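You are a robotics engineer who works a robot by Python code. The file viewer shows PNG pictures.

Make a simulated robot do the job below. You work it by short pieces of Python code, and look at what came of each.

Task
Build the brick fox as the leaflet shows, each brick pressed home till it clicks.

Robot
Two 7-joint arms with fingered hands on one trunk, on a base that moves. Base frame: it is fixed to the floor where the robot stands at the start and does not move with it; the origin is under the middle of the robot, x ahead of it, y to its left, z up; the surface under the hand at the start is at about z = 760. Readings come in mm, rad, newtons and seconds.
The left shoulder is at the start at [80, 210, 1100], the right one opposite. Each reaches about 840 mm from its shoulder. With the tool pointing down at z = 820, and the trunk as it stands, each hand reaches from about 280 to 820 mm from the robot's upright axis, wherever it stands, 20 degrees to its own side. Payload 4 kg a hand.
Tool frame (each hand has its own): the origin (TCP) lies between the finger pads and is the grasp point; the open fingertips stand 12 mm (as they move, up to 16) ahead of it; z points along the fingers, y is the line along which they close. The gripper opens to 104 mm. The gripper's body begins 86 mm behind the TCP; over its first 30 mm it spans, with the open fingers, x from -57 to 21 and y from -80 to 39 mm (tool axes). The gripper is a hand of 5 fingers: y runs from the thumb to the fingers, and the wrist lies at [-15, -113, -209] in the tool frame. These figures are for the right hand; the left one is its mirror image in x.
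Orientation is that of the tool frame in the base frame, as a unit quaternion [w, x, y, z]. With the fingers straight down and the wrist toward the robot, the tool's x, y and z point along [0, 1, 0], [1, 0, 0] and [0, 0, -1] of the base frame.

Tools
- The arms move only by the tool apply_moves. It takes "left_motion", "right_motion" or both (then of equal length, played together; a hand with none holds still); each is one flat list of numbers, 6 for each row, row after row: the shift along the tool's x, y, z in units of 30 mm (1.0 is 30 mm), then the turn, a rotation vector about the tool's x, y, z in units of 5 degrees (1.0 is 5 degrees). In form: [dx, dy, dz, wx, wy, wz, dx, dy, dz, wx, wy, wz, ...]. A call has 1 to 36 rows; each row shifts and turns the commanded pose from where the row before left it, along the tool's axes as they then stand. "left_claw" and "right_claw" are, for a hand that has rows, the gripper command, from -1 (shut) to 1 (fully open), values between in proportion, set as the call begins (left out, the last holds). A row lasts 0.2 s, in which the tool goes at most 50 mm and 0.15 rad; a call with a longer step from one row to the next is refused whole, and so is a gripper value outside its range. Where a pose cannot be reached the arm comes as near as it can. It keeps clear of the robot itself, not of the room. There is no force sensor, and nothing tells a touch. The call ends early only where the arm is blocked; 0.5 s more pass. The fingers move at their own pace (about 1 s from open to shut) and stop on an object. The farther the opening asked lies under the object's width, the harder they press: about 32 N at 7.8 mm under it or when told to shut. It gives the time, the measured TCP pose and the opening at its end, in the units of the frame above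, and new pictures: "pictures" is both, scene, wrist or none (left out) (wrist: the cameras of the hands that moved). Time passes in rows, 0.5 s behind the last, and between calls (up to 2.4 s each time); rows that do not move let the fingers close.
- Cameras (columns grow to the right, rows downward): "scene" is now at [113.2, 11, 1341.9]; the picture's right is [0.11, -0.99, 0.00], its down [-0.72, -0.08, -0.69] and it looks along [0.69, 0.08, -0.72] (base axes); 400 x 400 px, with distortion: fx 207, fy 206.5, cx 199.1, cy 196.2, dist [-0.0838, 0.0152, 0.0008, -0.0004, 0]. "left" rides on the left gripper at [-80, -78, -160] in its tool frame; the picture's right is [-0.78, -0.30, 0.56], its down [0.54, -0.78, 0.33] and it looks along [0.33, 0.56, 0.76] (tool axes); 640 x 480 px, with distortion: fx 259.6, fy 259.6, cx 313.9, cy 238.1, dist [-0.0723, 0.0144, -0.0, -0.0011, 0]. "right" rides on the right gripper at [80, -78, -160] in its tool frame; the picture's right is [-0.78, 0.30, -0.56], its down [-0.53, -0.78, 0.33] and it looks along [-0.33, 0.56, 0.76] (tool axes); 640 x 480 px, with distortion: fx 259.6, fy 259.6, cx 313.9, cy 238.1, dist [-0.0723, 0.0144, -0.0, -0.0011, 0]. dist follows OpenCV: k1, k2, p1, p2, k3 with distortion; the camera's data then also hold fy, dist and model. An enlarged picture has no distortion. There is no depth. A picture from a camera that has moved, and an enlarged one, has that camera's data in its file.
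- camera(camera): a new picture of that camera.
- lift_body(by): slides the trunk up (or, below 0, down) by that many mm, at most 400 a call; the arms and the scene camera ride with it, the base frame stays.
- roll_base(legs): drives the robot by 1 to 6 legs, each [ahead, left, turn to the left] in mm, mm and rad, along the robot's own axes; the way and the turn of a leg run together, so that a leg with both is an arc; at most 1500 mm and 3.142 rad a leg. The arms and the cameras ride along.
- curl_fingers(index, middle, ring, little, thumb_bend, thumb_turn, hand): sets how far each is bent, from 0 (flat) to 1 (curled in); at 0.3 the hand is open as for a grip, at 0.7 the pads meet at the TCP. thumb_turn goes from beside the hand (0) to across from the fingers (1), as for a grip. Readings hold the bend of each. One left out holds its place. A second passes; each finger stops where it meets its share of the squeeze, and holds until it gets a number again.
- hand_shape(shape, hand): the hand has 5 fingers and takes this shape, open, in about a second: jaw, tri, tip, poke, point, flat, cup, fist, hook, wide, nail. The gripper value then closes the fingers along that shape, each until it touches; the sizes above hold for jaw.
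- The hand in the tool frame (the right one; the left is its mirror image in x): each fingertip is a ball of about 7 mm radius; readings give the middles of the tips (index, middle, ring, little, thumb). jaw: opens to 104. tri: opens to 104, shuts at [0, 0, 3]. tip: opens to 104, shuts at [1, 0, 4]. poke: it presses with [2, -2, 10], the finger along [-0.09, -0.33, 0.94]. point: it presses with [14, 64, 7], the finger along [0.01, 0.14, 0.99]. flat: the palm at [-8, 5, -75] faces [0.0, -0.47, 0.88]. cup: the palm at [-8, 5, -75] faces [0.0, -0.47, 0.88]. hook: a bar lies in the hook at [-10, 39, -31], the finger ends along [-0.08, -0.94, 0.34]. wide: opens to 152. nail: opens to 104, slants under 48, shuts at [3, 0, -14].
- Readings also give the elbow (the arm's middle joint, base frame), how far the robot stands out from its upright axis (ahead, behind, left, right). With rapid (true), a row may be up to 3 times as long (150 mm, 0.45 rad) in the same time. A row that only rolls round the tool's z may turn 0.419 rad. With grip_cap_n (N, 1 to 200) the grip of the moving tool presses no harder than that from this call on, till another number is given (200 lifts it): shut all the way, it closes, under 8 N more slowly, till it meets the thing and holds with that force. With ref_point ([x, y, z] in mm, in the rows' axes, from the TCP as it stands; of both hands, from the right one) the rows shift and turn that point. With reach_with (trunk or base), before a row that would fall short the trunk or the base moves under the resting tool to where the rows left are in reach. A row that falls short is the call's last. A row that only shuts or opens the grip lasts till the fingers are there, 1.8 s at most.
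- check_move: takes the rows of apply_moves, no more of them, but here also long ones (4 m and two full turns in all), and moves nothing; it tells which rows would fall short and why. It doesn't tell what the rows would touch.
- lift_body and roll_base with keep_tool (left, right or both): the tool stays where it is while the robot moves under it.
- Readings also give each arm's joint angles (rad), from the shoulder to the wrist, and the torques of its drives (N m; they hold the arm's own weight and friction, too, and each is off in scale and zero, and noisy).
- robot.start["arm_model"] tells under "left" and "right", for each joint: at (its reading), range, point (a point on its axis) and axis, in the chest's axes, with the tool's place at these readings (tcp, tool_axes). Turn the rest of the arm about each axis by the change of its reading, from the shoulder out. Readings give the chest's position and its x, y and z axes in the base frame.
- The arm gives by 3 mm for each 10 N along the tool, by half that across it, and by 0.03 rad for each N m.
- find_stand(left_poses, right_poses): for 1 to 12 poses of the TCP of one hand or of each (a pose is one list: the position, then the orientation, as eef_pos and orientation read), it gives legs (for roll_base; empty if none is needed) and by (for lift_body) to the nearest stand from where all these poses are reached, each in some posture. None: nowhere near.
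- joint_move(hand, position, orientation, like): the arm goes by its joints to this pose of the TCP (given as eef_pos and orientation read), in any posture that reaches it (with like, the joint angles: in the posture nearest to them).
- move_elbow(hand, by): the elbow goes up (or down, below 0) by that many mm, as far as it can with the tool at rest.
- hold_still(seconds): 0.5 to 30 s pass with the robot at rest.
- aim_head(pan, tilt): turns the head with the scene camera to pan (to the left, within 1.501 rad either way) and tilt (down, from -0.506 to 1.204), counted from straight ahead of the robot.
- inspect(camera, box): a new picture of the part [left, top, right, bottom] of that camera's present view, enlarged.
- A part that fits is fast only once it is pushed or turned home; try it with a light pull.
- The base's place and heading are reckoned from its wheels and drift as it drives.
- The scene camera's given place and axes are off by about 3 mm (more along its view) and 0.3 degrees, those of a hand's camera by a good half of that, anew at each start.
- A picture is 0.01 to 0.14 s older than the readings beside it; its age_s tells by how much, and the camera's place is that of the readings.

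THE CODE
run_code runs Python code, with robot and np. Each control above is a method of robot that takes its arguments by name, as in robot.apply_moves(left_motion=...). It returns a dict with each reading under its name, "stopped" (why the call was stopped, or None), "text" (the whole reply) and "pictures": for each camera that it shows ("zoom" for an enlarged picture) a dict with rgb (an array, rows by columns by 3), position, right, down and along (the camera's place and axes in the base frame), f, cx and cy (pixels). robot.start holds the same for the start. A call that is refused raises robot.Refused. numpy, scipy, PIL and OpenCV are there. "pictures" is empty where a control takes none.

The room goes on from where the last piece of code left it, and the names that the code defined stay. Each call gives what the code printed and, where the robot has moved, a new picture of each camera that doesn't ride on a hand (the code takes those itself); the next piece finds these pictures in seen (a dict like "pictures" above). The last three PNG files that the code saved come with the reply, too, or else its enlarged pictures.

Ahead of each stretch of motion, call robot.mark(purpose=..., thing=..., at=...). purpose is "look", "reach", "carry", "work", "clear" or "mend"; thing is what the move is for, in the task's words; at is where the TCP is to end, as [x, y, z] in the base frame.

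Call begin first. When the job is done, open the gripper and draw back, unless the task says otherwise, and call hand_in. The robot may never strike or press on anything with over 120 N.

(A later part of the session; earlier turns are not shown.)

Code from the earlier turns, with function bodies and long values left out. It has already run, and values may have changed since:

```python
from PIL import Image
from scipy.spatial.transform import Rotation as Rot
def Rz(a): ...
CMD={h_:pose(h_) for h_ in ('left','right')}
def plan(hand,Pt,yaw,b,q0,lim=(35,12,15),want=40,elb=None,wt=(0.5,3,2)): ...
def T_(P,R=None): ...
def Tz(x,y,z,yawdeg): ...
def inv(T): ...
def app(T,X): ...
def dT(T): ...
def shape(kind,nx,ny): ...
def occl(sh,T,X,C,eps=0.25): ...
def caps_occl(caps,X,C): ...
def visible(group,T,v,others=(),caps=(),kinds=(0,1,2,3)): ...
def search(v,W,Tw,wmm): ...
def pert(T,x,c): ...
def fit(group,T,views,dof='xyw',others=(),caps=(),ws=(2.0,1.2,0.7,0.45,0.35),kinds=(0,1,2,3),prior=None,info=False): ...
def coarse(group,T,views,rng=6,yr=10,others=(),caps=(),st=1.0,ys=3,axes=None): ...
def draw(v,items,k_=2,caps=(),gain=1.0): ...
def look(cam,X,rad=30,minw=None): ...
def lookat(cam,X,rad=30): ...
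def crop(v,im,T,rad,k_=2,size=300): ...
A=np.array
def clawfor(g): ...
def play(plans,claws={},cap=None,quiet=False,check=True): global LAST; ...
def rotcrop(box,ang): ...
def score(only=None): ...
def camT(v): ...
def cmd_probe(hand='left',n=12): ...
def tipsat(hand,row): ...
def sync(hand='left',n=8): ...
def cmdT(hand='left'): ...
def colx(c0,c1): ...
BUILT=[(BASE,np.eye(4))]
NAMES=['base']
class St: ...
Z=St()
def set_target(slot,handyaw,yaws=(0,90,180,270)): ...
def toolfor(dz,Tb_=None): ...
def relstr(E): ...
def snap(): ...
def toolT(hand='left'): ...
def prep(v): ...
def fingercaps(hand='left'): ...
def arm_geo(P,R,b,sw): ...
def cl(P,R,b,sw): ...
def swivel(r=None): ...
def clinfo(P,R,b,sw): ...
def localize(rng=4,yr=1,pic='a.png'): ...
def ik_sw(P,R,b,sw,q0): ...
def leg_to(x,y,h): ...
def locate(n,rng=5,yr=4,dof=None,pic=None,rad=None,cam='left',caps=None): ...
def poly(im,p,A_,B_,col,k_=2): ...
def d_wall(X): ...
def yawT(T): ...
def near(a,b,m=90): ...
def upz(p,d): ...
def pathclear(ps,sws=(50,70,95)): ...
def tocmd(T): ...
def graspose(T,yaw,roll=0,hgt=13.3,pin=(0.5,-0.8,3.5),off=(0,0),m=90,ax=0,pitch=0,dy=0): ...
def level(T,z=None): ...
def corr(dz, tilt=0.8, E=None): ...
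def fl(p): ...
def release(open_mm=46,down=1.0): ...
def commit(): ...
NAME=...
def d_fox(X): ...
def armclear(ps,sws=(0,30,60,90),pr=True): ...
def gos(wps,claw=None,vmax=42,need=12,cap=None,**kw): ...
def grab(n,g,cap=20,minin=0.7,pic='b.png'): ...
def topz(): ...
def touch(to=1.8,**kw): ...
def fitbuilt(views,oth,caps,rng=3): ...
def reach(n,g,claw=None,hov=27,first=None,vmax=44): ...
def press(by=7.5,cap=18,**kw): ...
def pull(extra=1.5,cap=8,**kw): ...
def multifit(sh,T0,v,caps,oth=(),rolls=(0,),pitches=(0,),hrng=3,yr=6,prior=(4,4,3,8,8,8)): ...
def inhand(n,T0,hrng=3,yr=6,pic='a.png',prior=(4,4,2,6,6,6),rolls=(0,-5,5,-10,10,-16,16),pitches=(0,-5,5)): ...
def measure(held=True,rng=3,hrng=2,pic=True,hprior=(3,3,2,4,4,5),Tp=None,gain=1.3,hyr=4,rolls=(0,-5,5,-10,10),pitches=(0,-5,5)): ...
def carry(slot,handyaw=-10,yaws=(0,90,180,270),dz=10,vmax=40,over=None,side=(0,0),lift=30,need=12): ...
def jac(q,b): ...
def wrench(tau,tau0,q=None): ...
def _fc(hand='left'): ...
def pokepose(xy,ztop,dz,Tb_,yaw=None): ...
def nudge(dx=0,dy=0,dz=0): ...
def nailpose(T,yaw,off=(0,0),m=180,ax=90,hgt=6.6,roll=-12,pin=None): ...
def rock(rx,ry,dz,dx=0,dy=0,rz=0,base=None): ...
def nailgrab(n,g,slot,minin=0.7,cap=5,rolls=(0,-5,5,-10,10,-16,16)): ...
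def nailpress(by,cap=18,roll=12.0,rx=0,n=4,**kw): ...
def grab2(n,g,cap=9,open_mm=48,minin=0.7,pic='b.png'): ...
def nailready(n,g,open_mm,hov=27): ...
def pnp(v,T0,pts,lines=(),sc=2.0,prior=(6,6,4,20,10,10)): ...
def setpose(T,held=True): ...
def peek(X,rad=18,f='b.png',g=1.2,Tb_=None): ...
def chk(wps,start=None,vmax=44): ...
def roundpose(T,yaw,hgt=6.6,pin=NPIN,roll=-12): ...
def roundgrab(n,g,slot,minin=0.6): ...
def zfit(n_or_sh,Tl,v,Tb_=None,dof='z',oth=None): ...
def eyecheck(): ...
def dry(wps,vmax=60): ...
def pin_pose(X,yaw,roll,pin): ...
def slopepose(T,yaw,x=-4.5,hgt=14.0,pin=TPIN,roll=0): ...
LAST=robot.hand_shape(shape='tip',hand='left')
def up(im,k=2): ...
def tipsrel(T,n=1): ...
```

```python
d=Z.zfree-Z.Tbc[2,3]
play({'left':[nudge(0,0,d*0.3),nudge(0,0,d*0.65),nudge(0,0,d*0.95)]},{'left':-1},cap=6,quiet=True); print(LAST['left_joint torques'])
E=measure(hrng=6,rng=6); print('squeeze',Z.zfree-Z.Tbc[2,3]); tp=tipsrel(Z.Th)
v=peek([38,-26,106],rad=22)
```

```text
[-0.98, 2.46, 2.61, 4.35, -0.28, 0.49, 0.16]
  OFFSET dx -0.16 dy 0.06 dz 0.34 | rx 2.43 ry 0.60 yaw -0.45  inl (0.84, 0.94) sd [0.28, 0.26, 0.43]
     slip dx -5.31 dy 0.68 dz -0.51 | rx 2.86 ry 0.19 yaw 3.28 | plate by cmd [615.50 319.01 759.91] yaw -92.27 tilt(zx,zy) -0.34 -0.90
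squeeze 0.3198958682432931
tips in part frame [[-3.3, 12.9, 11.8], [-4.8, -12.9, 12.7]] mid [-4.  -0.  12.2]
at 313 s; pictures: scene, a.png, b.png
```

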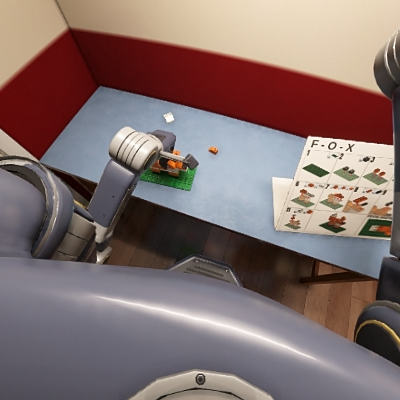

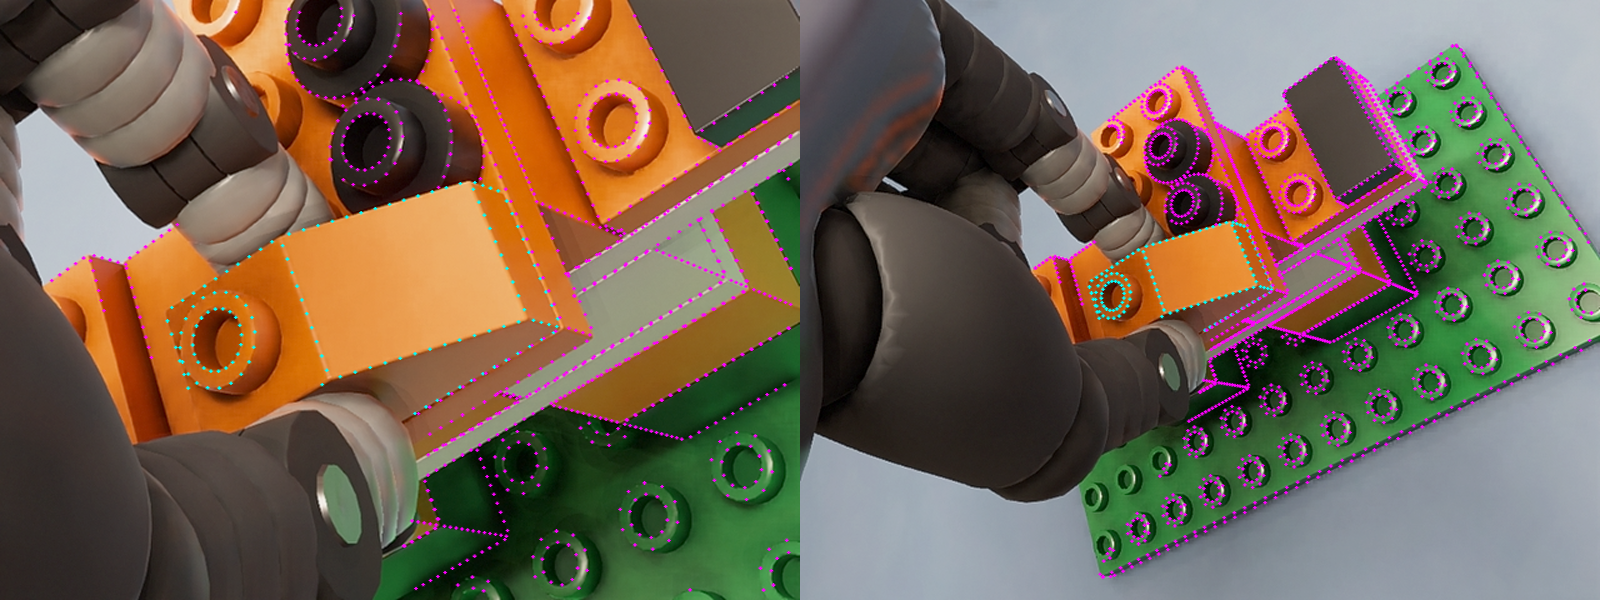

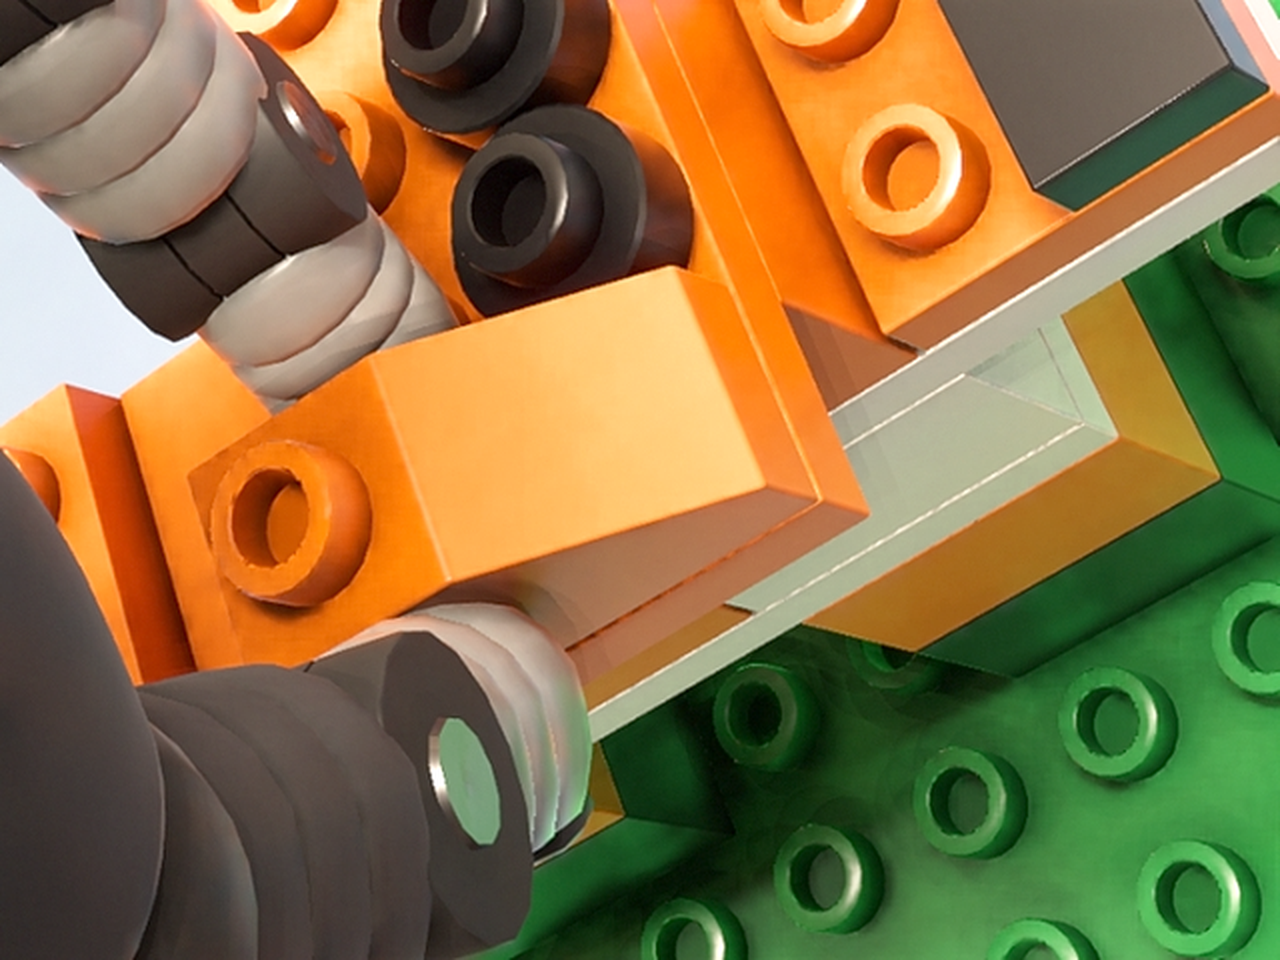

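```python
robot.mark(purpose='clear',thing=NAME[Z.n],at=fl(nudge(0,0,22)[0]))
play({'left':[nudge(0,0,0.3),nudge(0,0,3),nudge(0,0,11),nudge(0,0,22)]},{'left':clawfor(21)},quiet=True); print(LAST['left_finger_gap'])
E=measure(held=False,Tp=Z.Tb0@Z.Tl,hprior=(3,3,3,4,4,4),rolls=(0,),pitches=(0,))
print(app(inv(Z.Tb)@Z.tT,np.array(LAST['left_fingertips'])[[0,4]]).round(1))
v=peek([34,-24,108],rad=22)
```

```text
21.5
  OFFSET dx -0.31 dy 0.30 dz 0.01 | rx 2.54 ry 1.14 yaw -0.21  inl (0.84, 0.98) sd [0.47, 0.29, 0.67]
     slip - | plate by cmd [615.88 318.71 760.86] yaw -92.31 tilt(zx,zy) -0.46 -0.80
[[ 26.8  -1.8 136.8]
 [ 26.8 -39.6 135.8]]
at 315 s; pictures: scene, a.png, b.png
```

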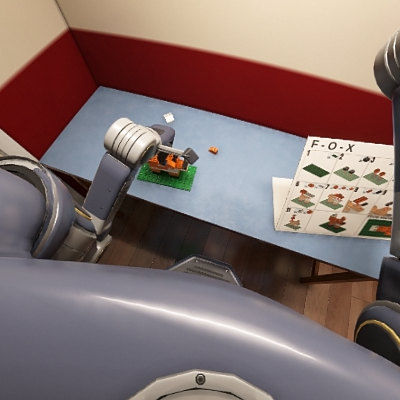

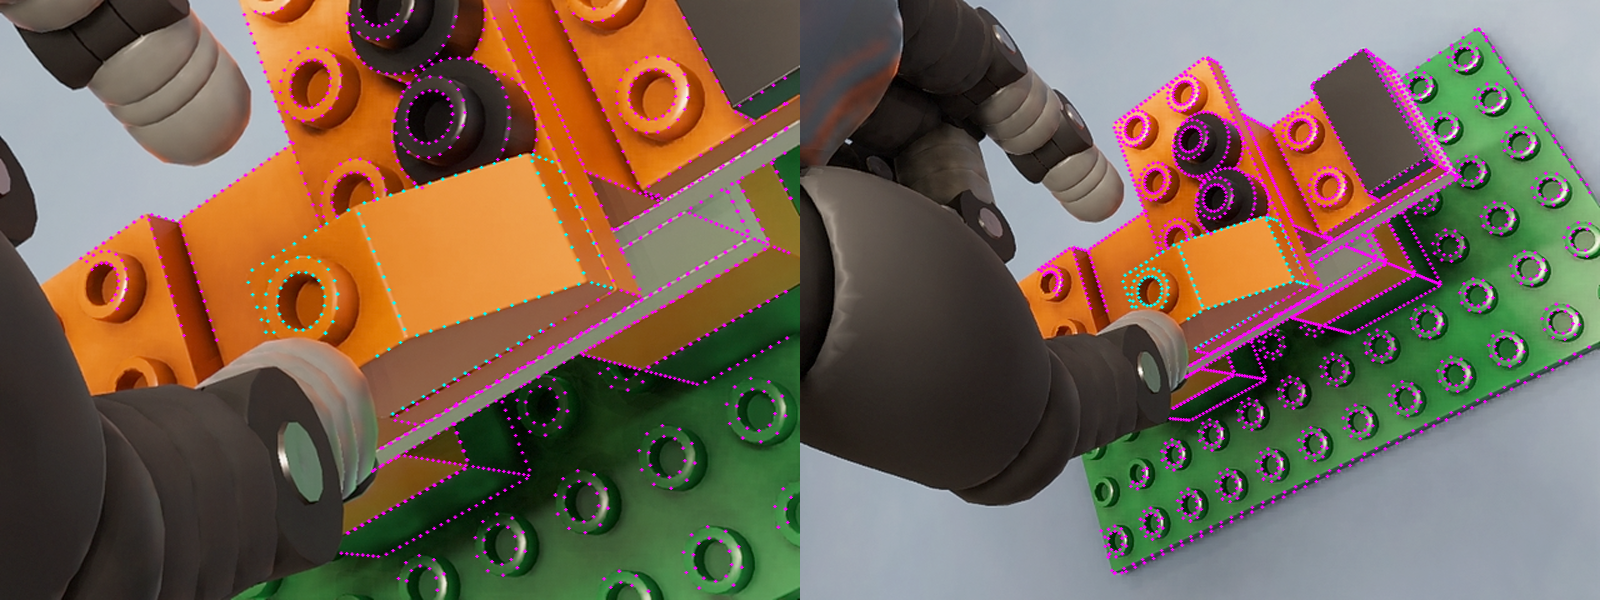

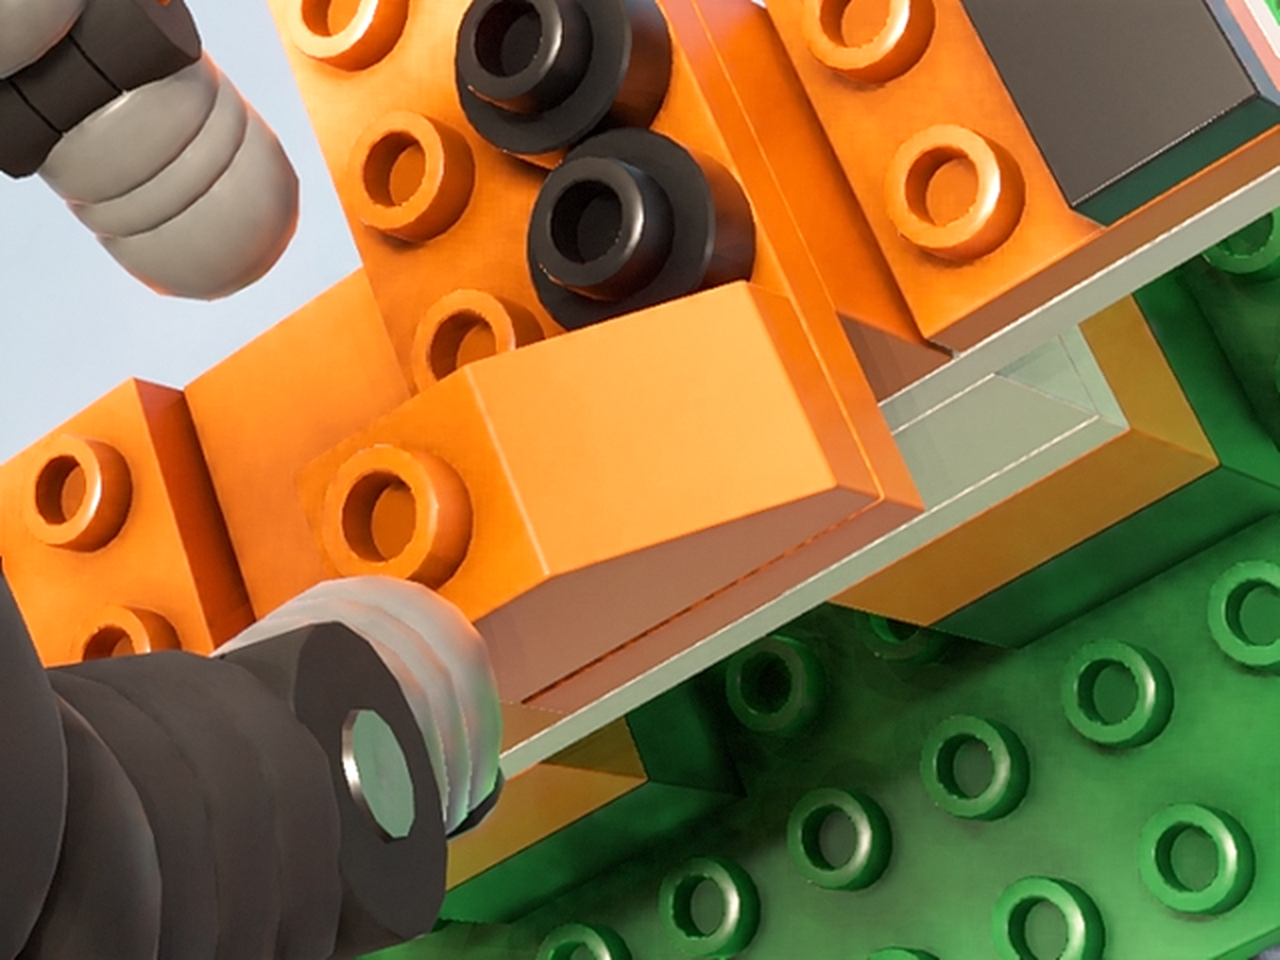

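```python
def partcheck(n,X=None,rad=30,v=None,prior=(1,1,0.7,2,2,2)):
    i=NAMES.index(n); sh_,Tl=BUILT[i]
    if v is None: v=lookat('left',app(Z.Tb,Tl[:3,3]+[0,0,sh_['h']/2] if X is None else X),rad)
    ob=[(s,Z.Tb@T) for j,(s,T) in enumerate(BUILT) if j!=i]
    T=fit(sh_,Z.Tb@Tl,[v],'xyzuv' if sh_['kind']=='round' else 'xyzuvw',others=ob,caps=fingercaps(),prior=prior,ws=(0.9,0.6,0.4,0.3,0.3))
    print(n,relstr(inv(Z.Tb@T_(Tl[:3,3]))@T@inv(T_([0,0,0],Tl[:3,:3]))),fit.q['n'],fit.q['inl']); return T
commit(); partcheck('P24',rad=40); 
def tipsplate(): return app(inv(Z.Tb)@Z.tT,np.array(LAST['left_fingertips'])[[0,4]])
def about(Xp,rx,ry,d,rz=0):
    # turn the commanded pose about a point given in the plate frame, then shift by d (plate axes)
    Q=Rz(np.radians(yawT(Z.Tb0))); D=Rot.from_rotvec(Q@np.radians([rx,ry,rz])).as_matrix(); P,R=CMD['left']; c=app(Z.Tbc,Xp)
    return (c+D@(P-c)+Q@A(d,float),D@R)
print((inv(Z.Tb)@Z.tT)[:3,:3].round(2))
robot.mark(purpose='work',thing='press '+NAME['S2']+' home',at=fl(nudge(-3,-9,-8)[0]))
X=[26.8,-14.5,135.5]
play({'left':[about(X,0,-4,[-1,-3,0.8]),about(X,0,-8,[-2,-6,1.2]),about(X,0,-11,[-2.8,-8.5,1.2])]},{'left':-1},cap=8,quiet=True)
BUILT.pop(); NAMES.pop()
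E=measure(held=False,Tp=Z.Tb0@Z.Tl,hprior=(3,3,3,4,4,4),rolls=(0,),pitches=(0,)); print(tipsplate().round(1),LAST['left_finger_gap'])
```

```text
P24 dx 0.04 dy -0.08 dz 0.07 | rx 0.04 ry 0.03 yaw -0.00 330 0.98
[[-1.   -0.01 -0.09]
 [-0.01  1.    0.03]
 [ 0.09  0.03 -1.  ]]
  OFFSET dx -0.14 dy 0.19 dz 0.29 | rx 2.54 ry 1.21 yaw -0.08  inl (0.83, 0.99) sd [0.35, 0.17, 0.84]
     slip - | plate by cmd [614.33 318.31 759.06] yaw -92.24 tilt(zx,zy) -0.10 -0.88
[[ 25.  -23.8 138.9]
 [ 22.3 -36.2 138.5]] 0.0
at 316 s; pictures: scene, a.png
```

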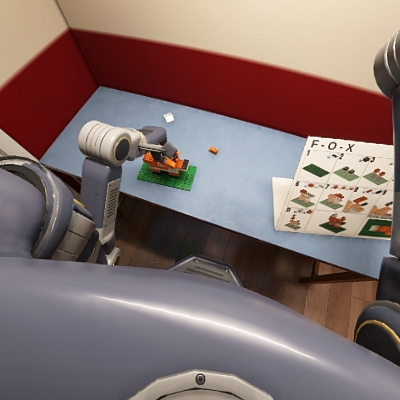

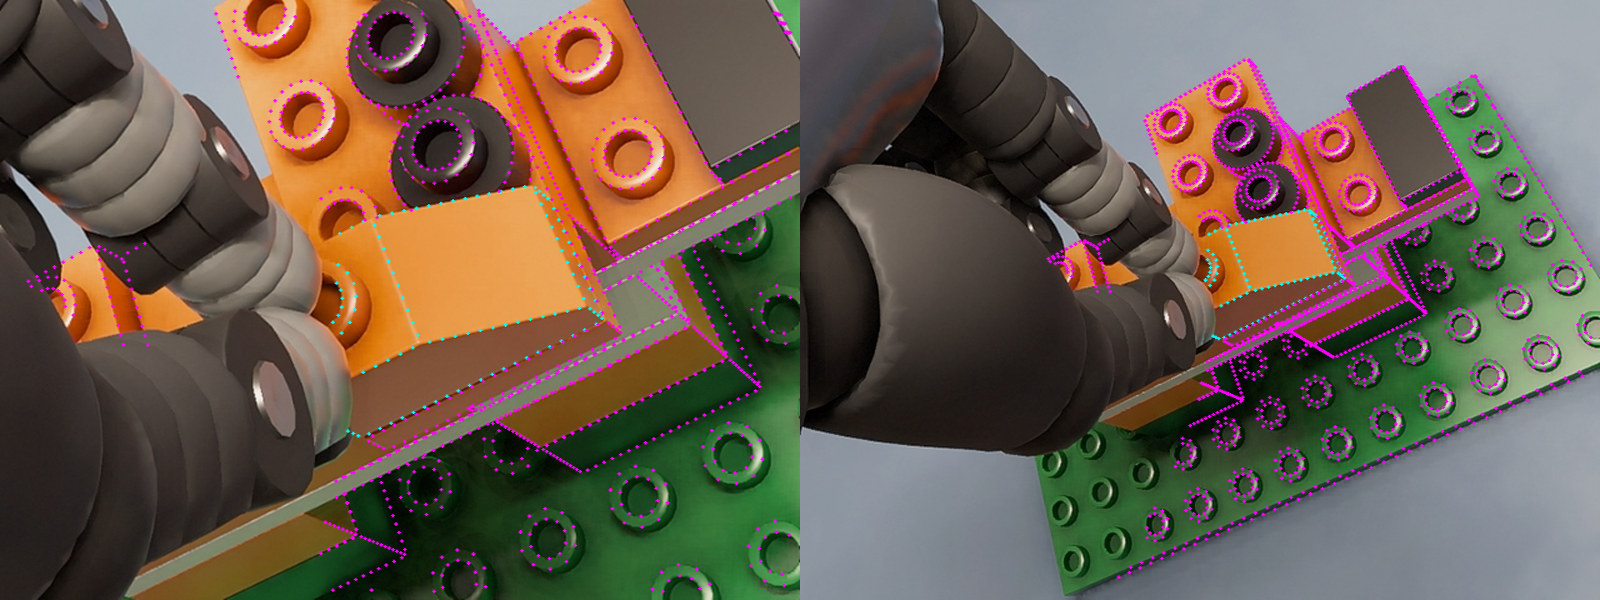

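```python
Z.zfree=Z.Tbc[2,3]
play({'left':[nudge(-0.5,0.2,-4),nudge(-0.6,0.3,-7),nudge(-0.6,0.4,-9.5),nudge(-0.6,0.5,-11.5)]},quiet=True); print(LAST['left_joint torques'])
kwS=dict(held=False,hprior=(3,3,3,4,4,4),rolls=(0,),pitches=(0,))
E=measure(Tp=Z.Tb0@Z.Tl,**kwS); print(tipsplate().round(1),'squeeze',Z.zfree-Z.Tbc[2,3])
v=peek([34,-26,108],rad=22)
```

```text
[-1.76, 1.62, 1.1, -0.64, 0.18, -1.35, -0.03]
  OFFSET dx 0.36 dy -1.48 dz 0.16 | rx 1.80 ry -1.03 yaw 0.39  inl (0.72, 0.97) sd [0.48, 0.2, 1.06]
     slip - | plate by cmd [613.45 318.76 753.75] yaw -92.44 tilt(zx,zy) 0.38 -0.89
[[ 26.  -25.1 132.9]
 [ 22.9 -34.6 133.1]] squeeze 5.308815716582558
at 318 s; pictures: scene, a.png, b.png
```

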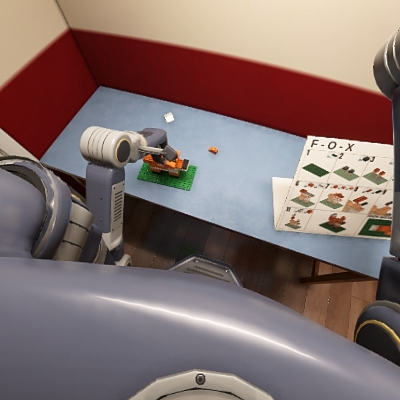

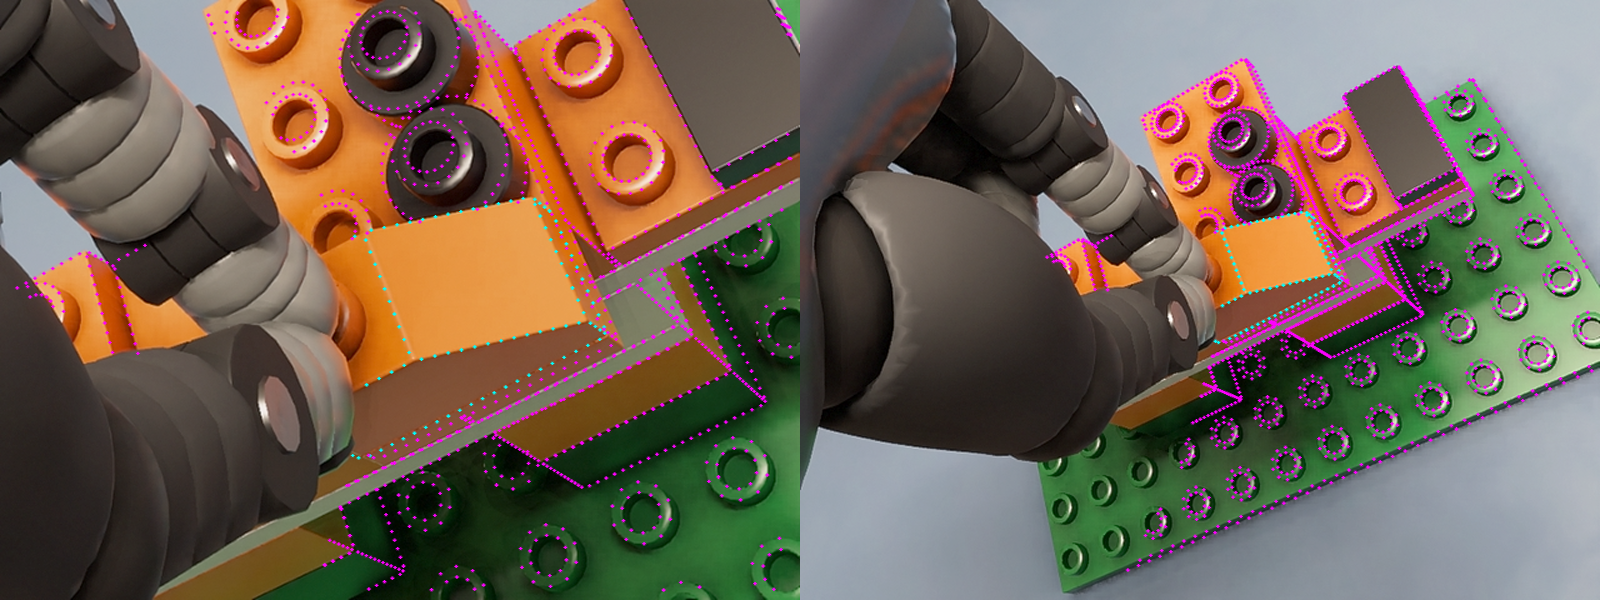

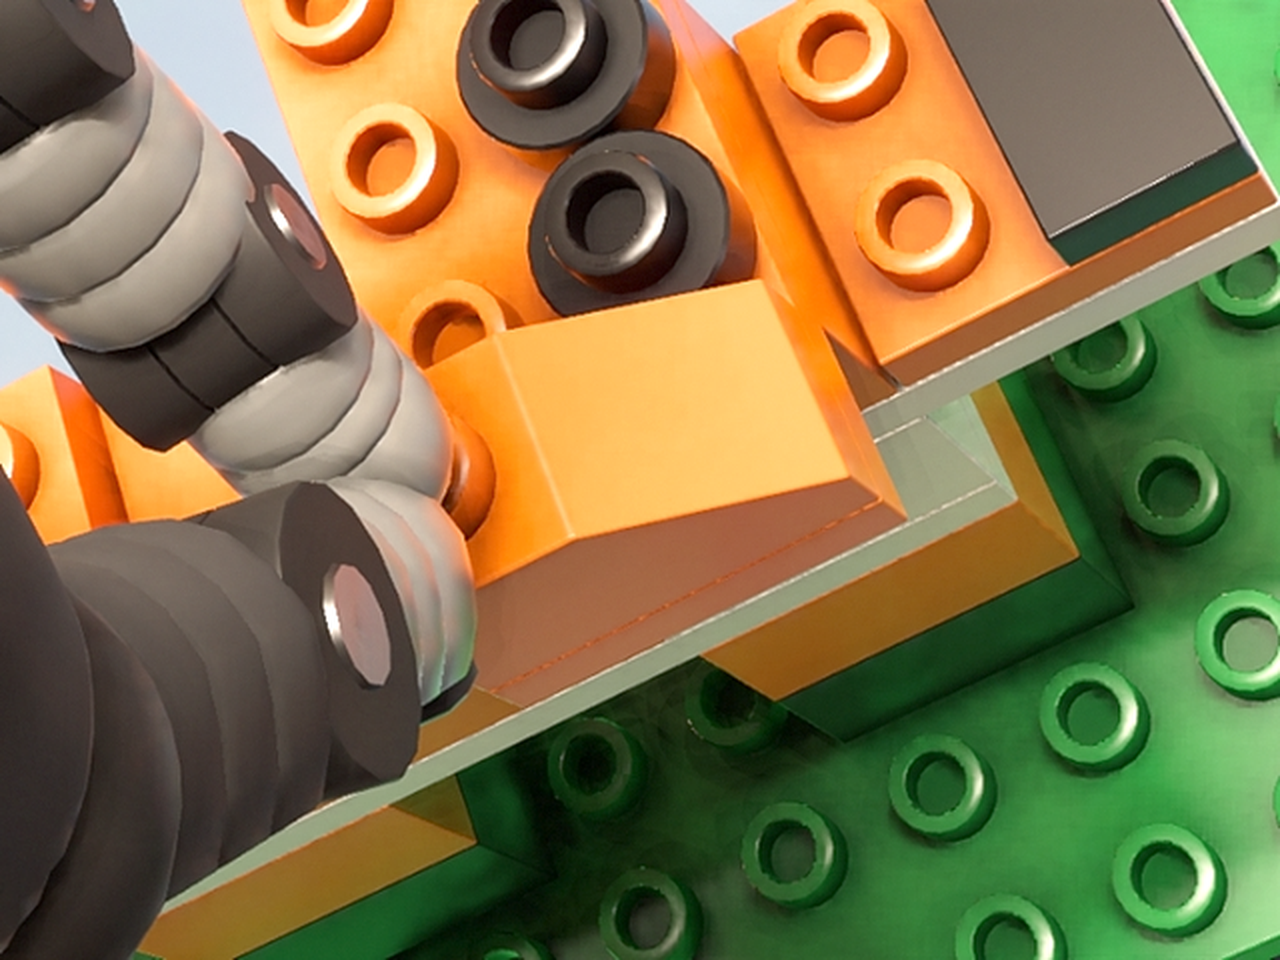

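```python
commit()
for n in ('OA','P24','S2'):
    try: partcheck(n,rad=36,prior=(2,2,1.5,4,4,3))
    except Exception as e: print(n,e)
robot.mark(purpose='clear',thing=NAME['S2'],at=fl(nudge(0,0,20)[0]))
play({'left':[nudge(0,0,3),nudge(0,0,7),nudge(0,0,18)]},quiet=True); print(LAST['left_joint torques'])
def refit(excl=(),rad=85):
    snap(); top=max(Tl[2,3]+s['h'] for s,Tl in BUILT); v2=lookat('left',Z.Tb0[:3,3]+[0,0,top*0.5],rad); v1=lookat('left',app(Z.Tb0,[45,0,85]),45); caps=fingercaps()
    grp=[B for B,n in zip(BUILT,NAMES) if n not in excl]; oth=[(s,Z.Tb0@T) for (s,T),n in zip(BUILT,NAMES) if n in excl]
    T=coarse(grp,Z.Tb0,[v2],rng=3,yr=1,ys=1,others=oth,caps=caps,st=0.75); oth=[(s,T@Tl) for (s,Tl),n in zip(BUILT,NAMES) if n in excl]
    T=fit(grp,T,[v2,v1],'xyzuvw',others=oth,caps=caps,prior=(5,5,5,0.6,0.6,2),ws=(1.0,0.8,0.6,0.45,0.35,0.3))
    Z.Tb=T; Z.Tbc=cmdT()@inv(Z.tT)@T; print('plate',dT(T),fit.q['inl'],fit.q['n']); return v1
v=refit(excl=('OA','P24','E1','E2','S2'))
Ts={}
for n in ('WP2','P22','OA','P24','S2'):
    try: Ts[n]=partcheck(n,rad=36,prior=(2,2,1.5,4,4,3))
    except Exception as e: print(n,e)
Image.fromarray(draw(v,[(BUILT,Z.Tb)],k_=2,caps=fingercaps(),gain=1.2)).save('a.png')
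v=peek([38,-18,95],rad=28)
```

```text
OA dx 0.02 dy -0.06 dz 0.04 | rx 0.27 ry -0.74 yaw -0.11 28 0.96
P24 dx -0.10 dy -0.36 dz -0.19 | rx 2.21 ry 0.08 yaw 0.12 278 0.94
S2 dx 0.43 dy -0.19 dz 0.17 | rx 0.92 ry -1.29 yaw 0.11 89 0.55
[-0.39, 2.87, 2.53, 4.52, 0.06, 0.84, 0.16]
plate [613.07 315.63 759.57] yaw -92.11 tilt(zx,zy) -0.25 -0.20 0.79 2611
WP2 dx -0.43 dy -0.30 dz -0.03 | rx -1.73 ry 1.31 yaw 0.61 80 1.0
P22 dx -0.13 dy 0.39 dz -0.90 | rx 0.45 ry 0.52 yaw 0.31 187 0.99
OA dx -0.06 dy -0.07 dz 0.01 | rx 0.36 ry -0.63 yaw -0.01 48 0.83
P24 dx -0.08 dy -0.69 dz 0.23 | rx 2.50 ry 0.12 yaw 0.24 308 0.94
S2 dx 0.19 dy -1.01 dz 0.21 | rx -2.85 ry -0.53 yaw 0.20 122 0.52
at 319 s; pictures: scene, a.png, b.png
```

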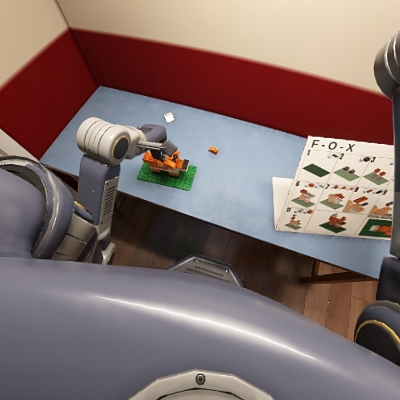

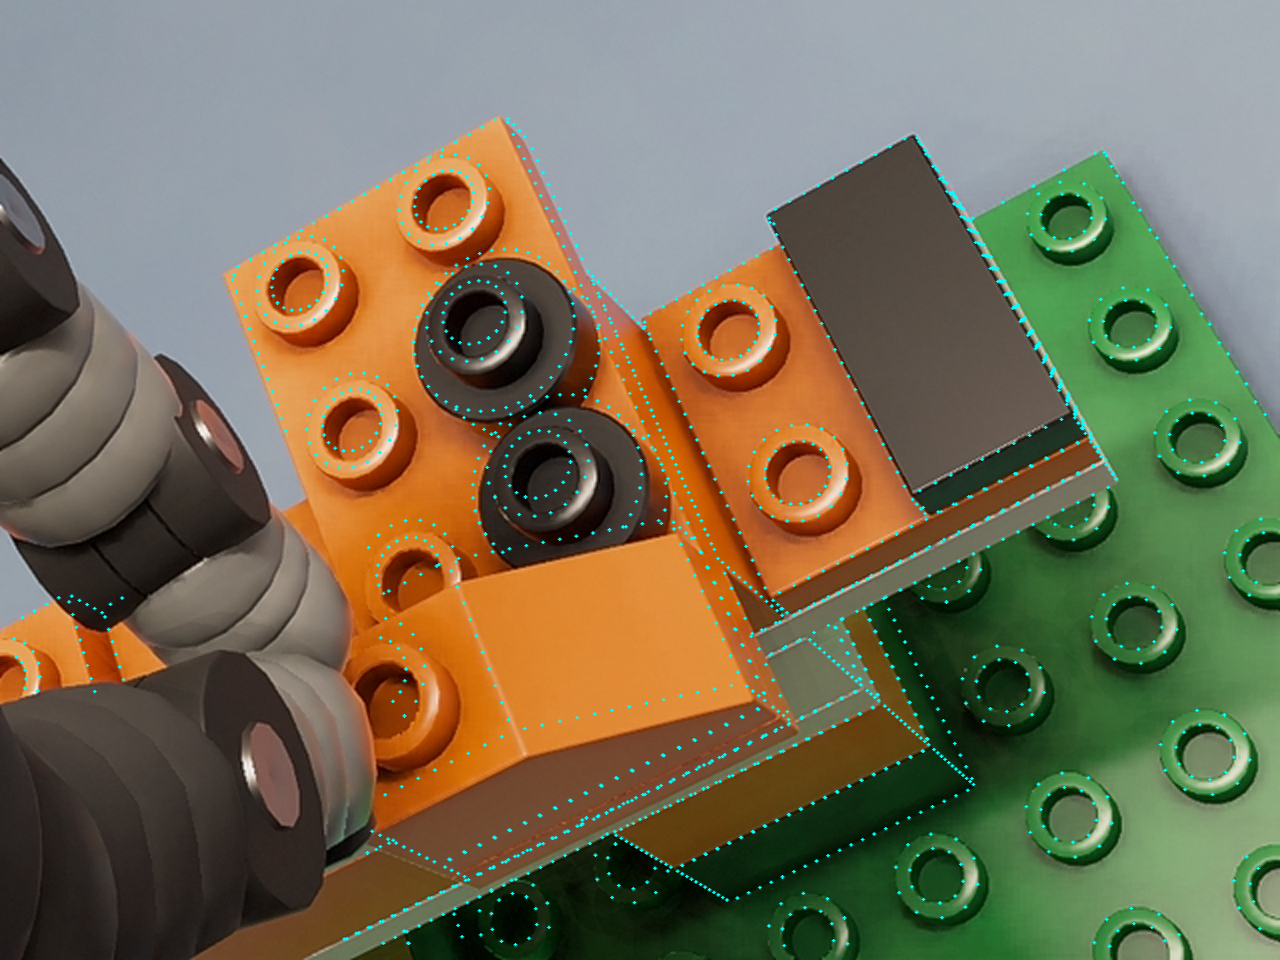

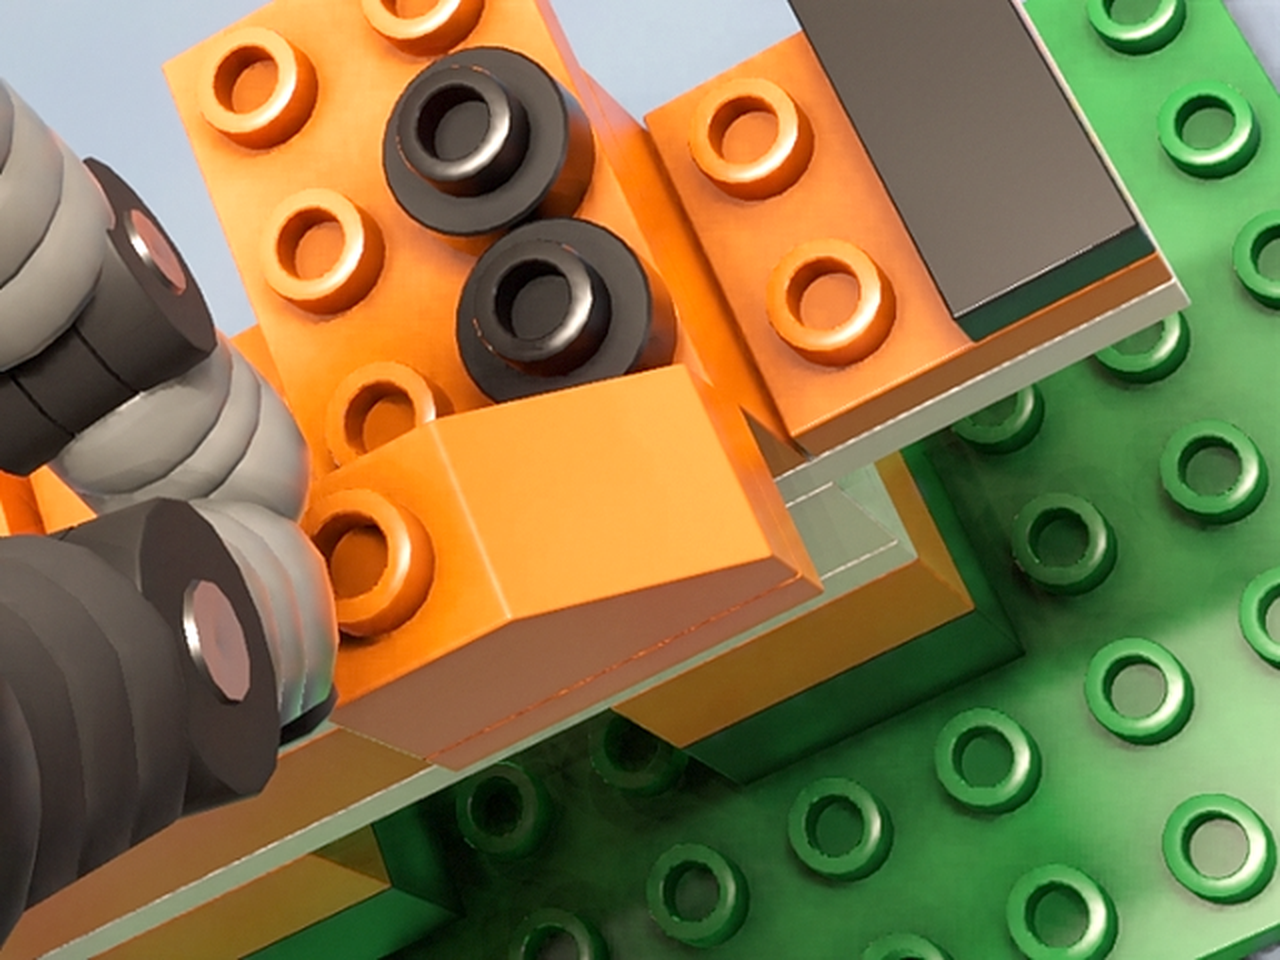

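```python
def relcheck(n,Tb_,rad=30,prior=(1,1,0.7,3,3,2),v=None,pic=None,dof='xyzuvw'):
    i=NAMES.index(n); sh_,Tl=BUILT[i]
    if v is None: v=lookat('left',app(Tb_,Tl[:3,3]+[0,0,sh_['h']/2]),rad)
    ob=[(s,Tb_@T) for j,(s,T) in enumerate(BUILT) if j!=i]
    T=multifit(sh_,Tb_@Tl,v,fingercaps(),ob,rolls=(0,),pitches=(0,-3,3),hrng=1,yr=0,prior=prior)
    print(n,relstr(inv(Tb_@T_(Tl[:3,3]))@T@inv(T_([0,0,0],Tl[:3,:3]))),fit.q['n'],fit.q['inl'])
    if pic: Image.fromarray(draw(v,[(sh_,T)],k_=2,caps=fingercaps(),gain=1.2)).save(pic)
    return T
Tb2=Ts['P24']@inv(BUILT[NAMES.index('P24')][1])
relcheck('S2',Tb2,pic='a.png'); relcheck('E1',Tb2); relcheck('E2',Tb2)
print(tipsplate().round(1),(inv(Z.Tb)@Z.tT)[:3,:3].round(2))
```

```text
S2 dx -0.07 dy -0.13 dz 0.20 | rx 0.41 ry 0.43 yaw 0.14 132 0.98
E1 dx 0.03 dy -0.14 dz 0.11 | rx 0.49 ry -0.08 yaw 0.01 97 0.99
E2 dx 0.02 dy -0.24 dz 0.04 | rx -0.64 ry 0.66 yaw -0.04 80 0.99
[[ 25.  -24.1 144.3]
 [ 22.7 -32.8 144.2]] [[-0.99 -0.01  0.1 ]
 [-0.01  1.    0.03]
 [-0.1   0.03 -0.99]]
at 319 s; pictures: a.png
```

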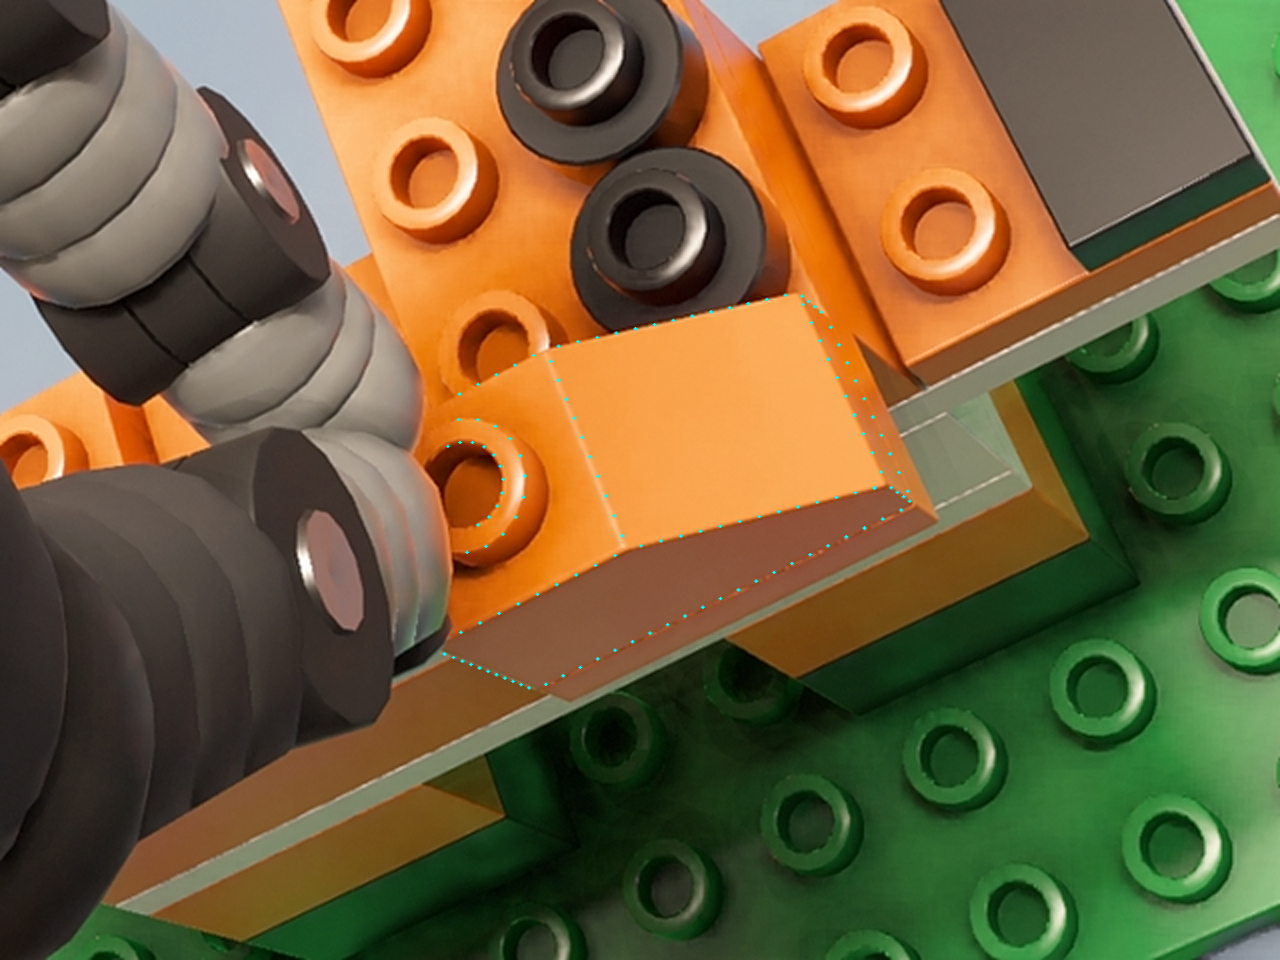

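```python
robot.mark(purpose='mend',thing='press the head brick home again',at=fl(nudge(17.4,41.5,-28)[0]))
play({'left':[nudge(5,12,1),nudge(14,33,-2),nudge(17.2,41,-10),nudge(17.4,41.5,-19)]},quiet=True); print(LAST['left_joint torques'])
v=refit(excl=('OA','P24','E1','E2','S2')); print(tipsplate().round(1)); Z.zfree=Z.Tbc[2,3]; print(dT(Z.Tbc)); Z.xyfree=Z.Tbc[:2,3].copy()
v=peek([38,4,112],rad=24)
```

```text
[-0.52, 4.18, 2.93, 5.06, -0.15, 0.95, 0.08]
plate [615.01 317.05 759.07] yaw -92.24 tilt(zx,zy) -0.23 -0.26 0.84 2417
[[ 42.9  17.4 125.1]
 [ 40.6   8.7 125.1]]
[614.95 318.33 760.30] yaw -92.32 tilt(zx,zy) -0.47 -0.63
at 320 s; pictures: scene, b.png
```

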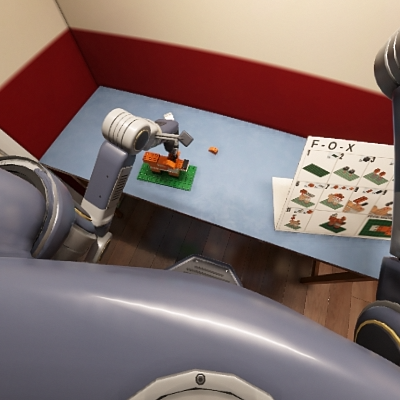

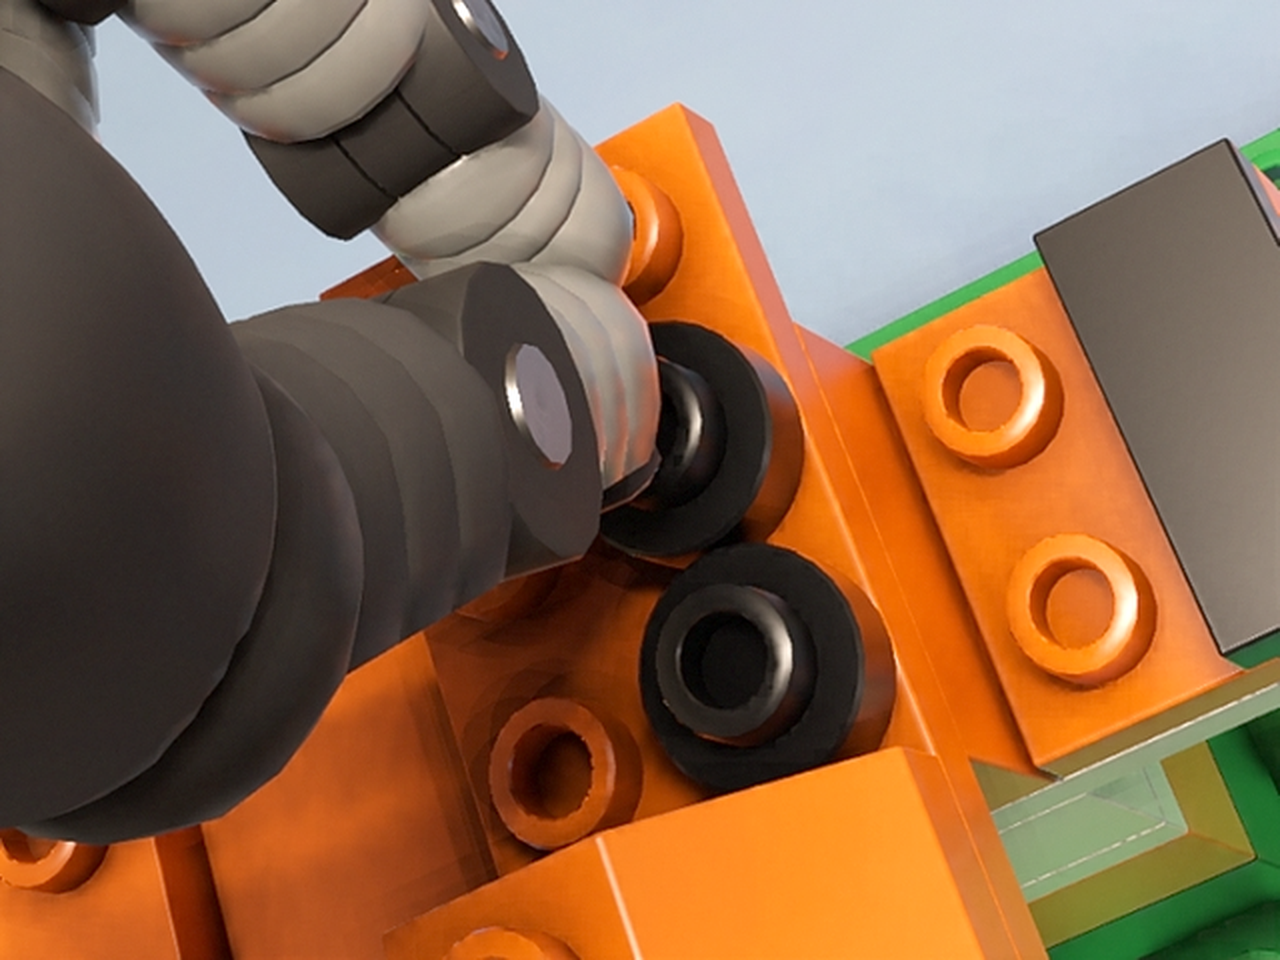

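```python
play({'left':[nudge(-0.6,-0.8,-3.5),nudge(-0.7,-0.8,-6.3),nudge(-0.8,-0.5,-9),nudge(-0.9,-0.2,-11.6)]},quiet=True); print(LAST['left_joint torques'])
v=refit(excl=('OA','P24','E1','E2','S2')); print(tipsplate().round(1),'squeeze',Z.zfree-Z.Tbc[2,3],(Z.Tbc[:2,3]-Z.xyfree).round(1))
Ts={}
for n in ('OA','P24','S2','E2'):
    try: Ts[n]=partcheck(n,rad=36,prior=(2,2,1.5,4,4,3))
    except Exception as e: print(n,e)
Image.fromarray(draw(v,[(BUILT,Z.Tb)],k_=2,caps=fingercaps(),gain=1.2)).save('a.png')
```

```text
[-1.14, 3.37, 1.78, -0.81, -0.05, -0.97, -0.07]
plate [612.77 314.67 759.60] yaw -92.21 tilt(zx,zy) 0.10 0.28 0.72 2390
[[ 43.9  18.3 120.5]
 [ 41.5   8.3 121.4]] squeeze 7.311526759950084 [-0.4  0.6]
OA dx 0.03 dy 0.78 dz 0.46 | rx -0.72 ry -1.59 yaw -0.19 42 0.83
P24 dx 0.46 dy -0.46 dz 0.79 | rx -0.98 ry -1.40 yaw -1.16 150 0.72
S2 dx 0.33 dy -0.18 dz 0.44 | rx 0.64 ry -0.07 yaw 0.79 100 0.77
E2 dx -0.08 dy 0.13 dz 0.05 | rx 0.75 ry 0.26 yaw 0.00 75 0.6
at 321 s; pictures: scene, a.png
```

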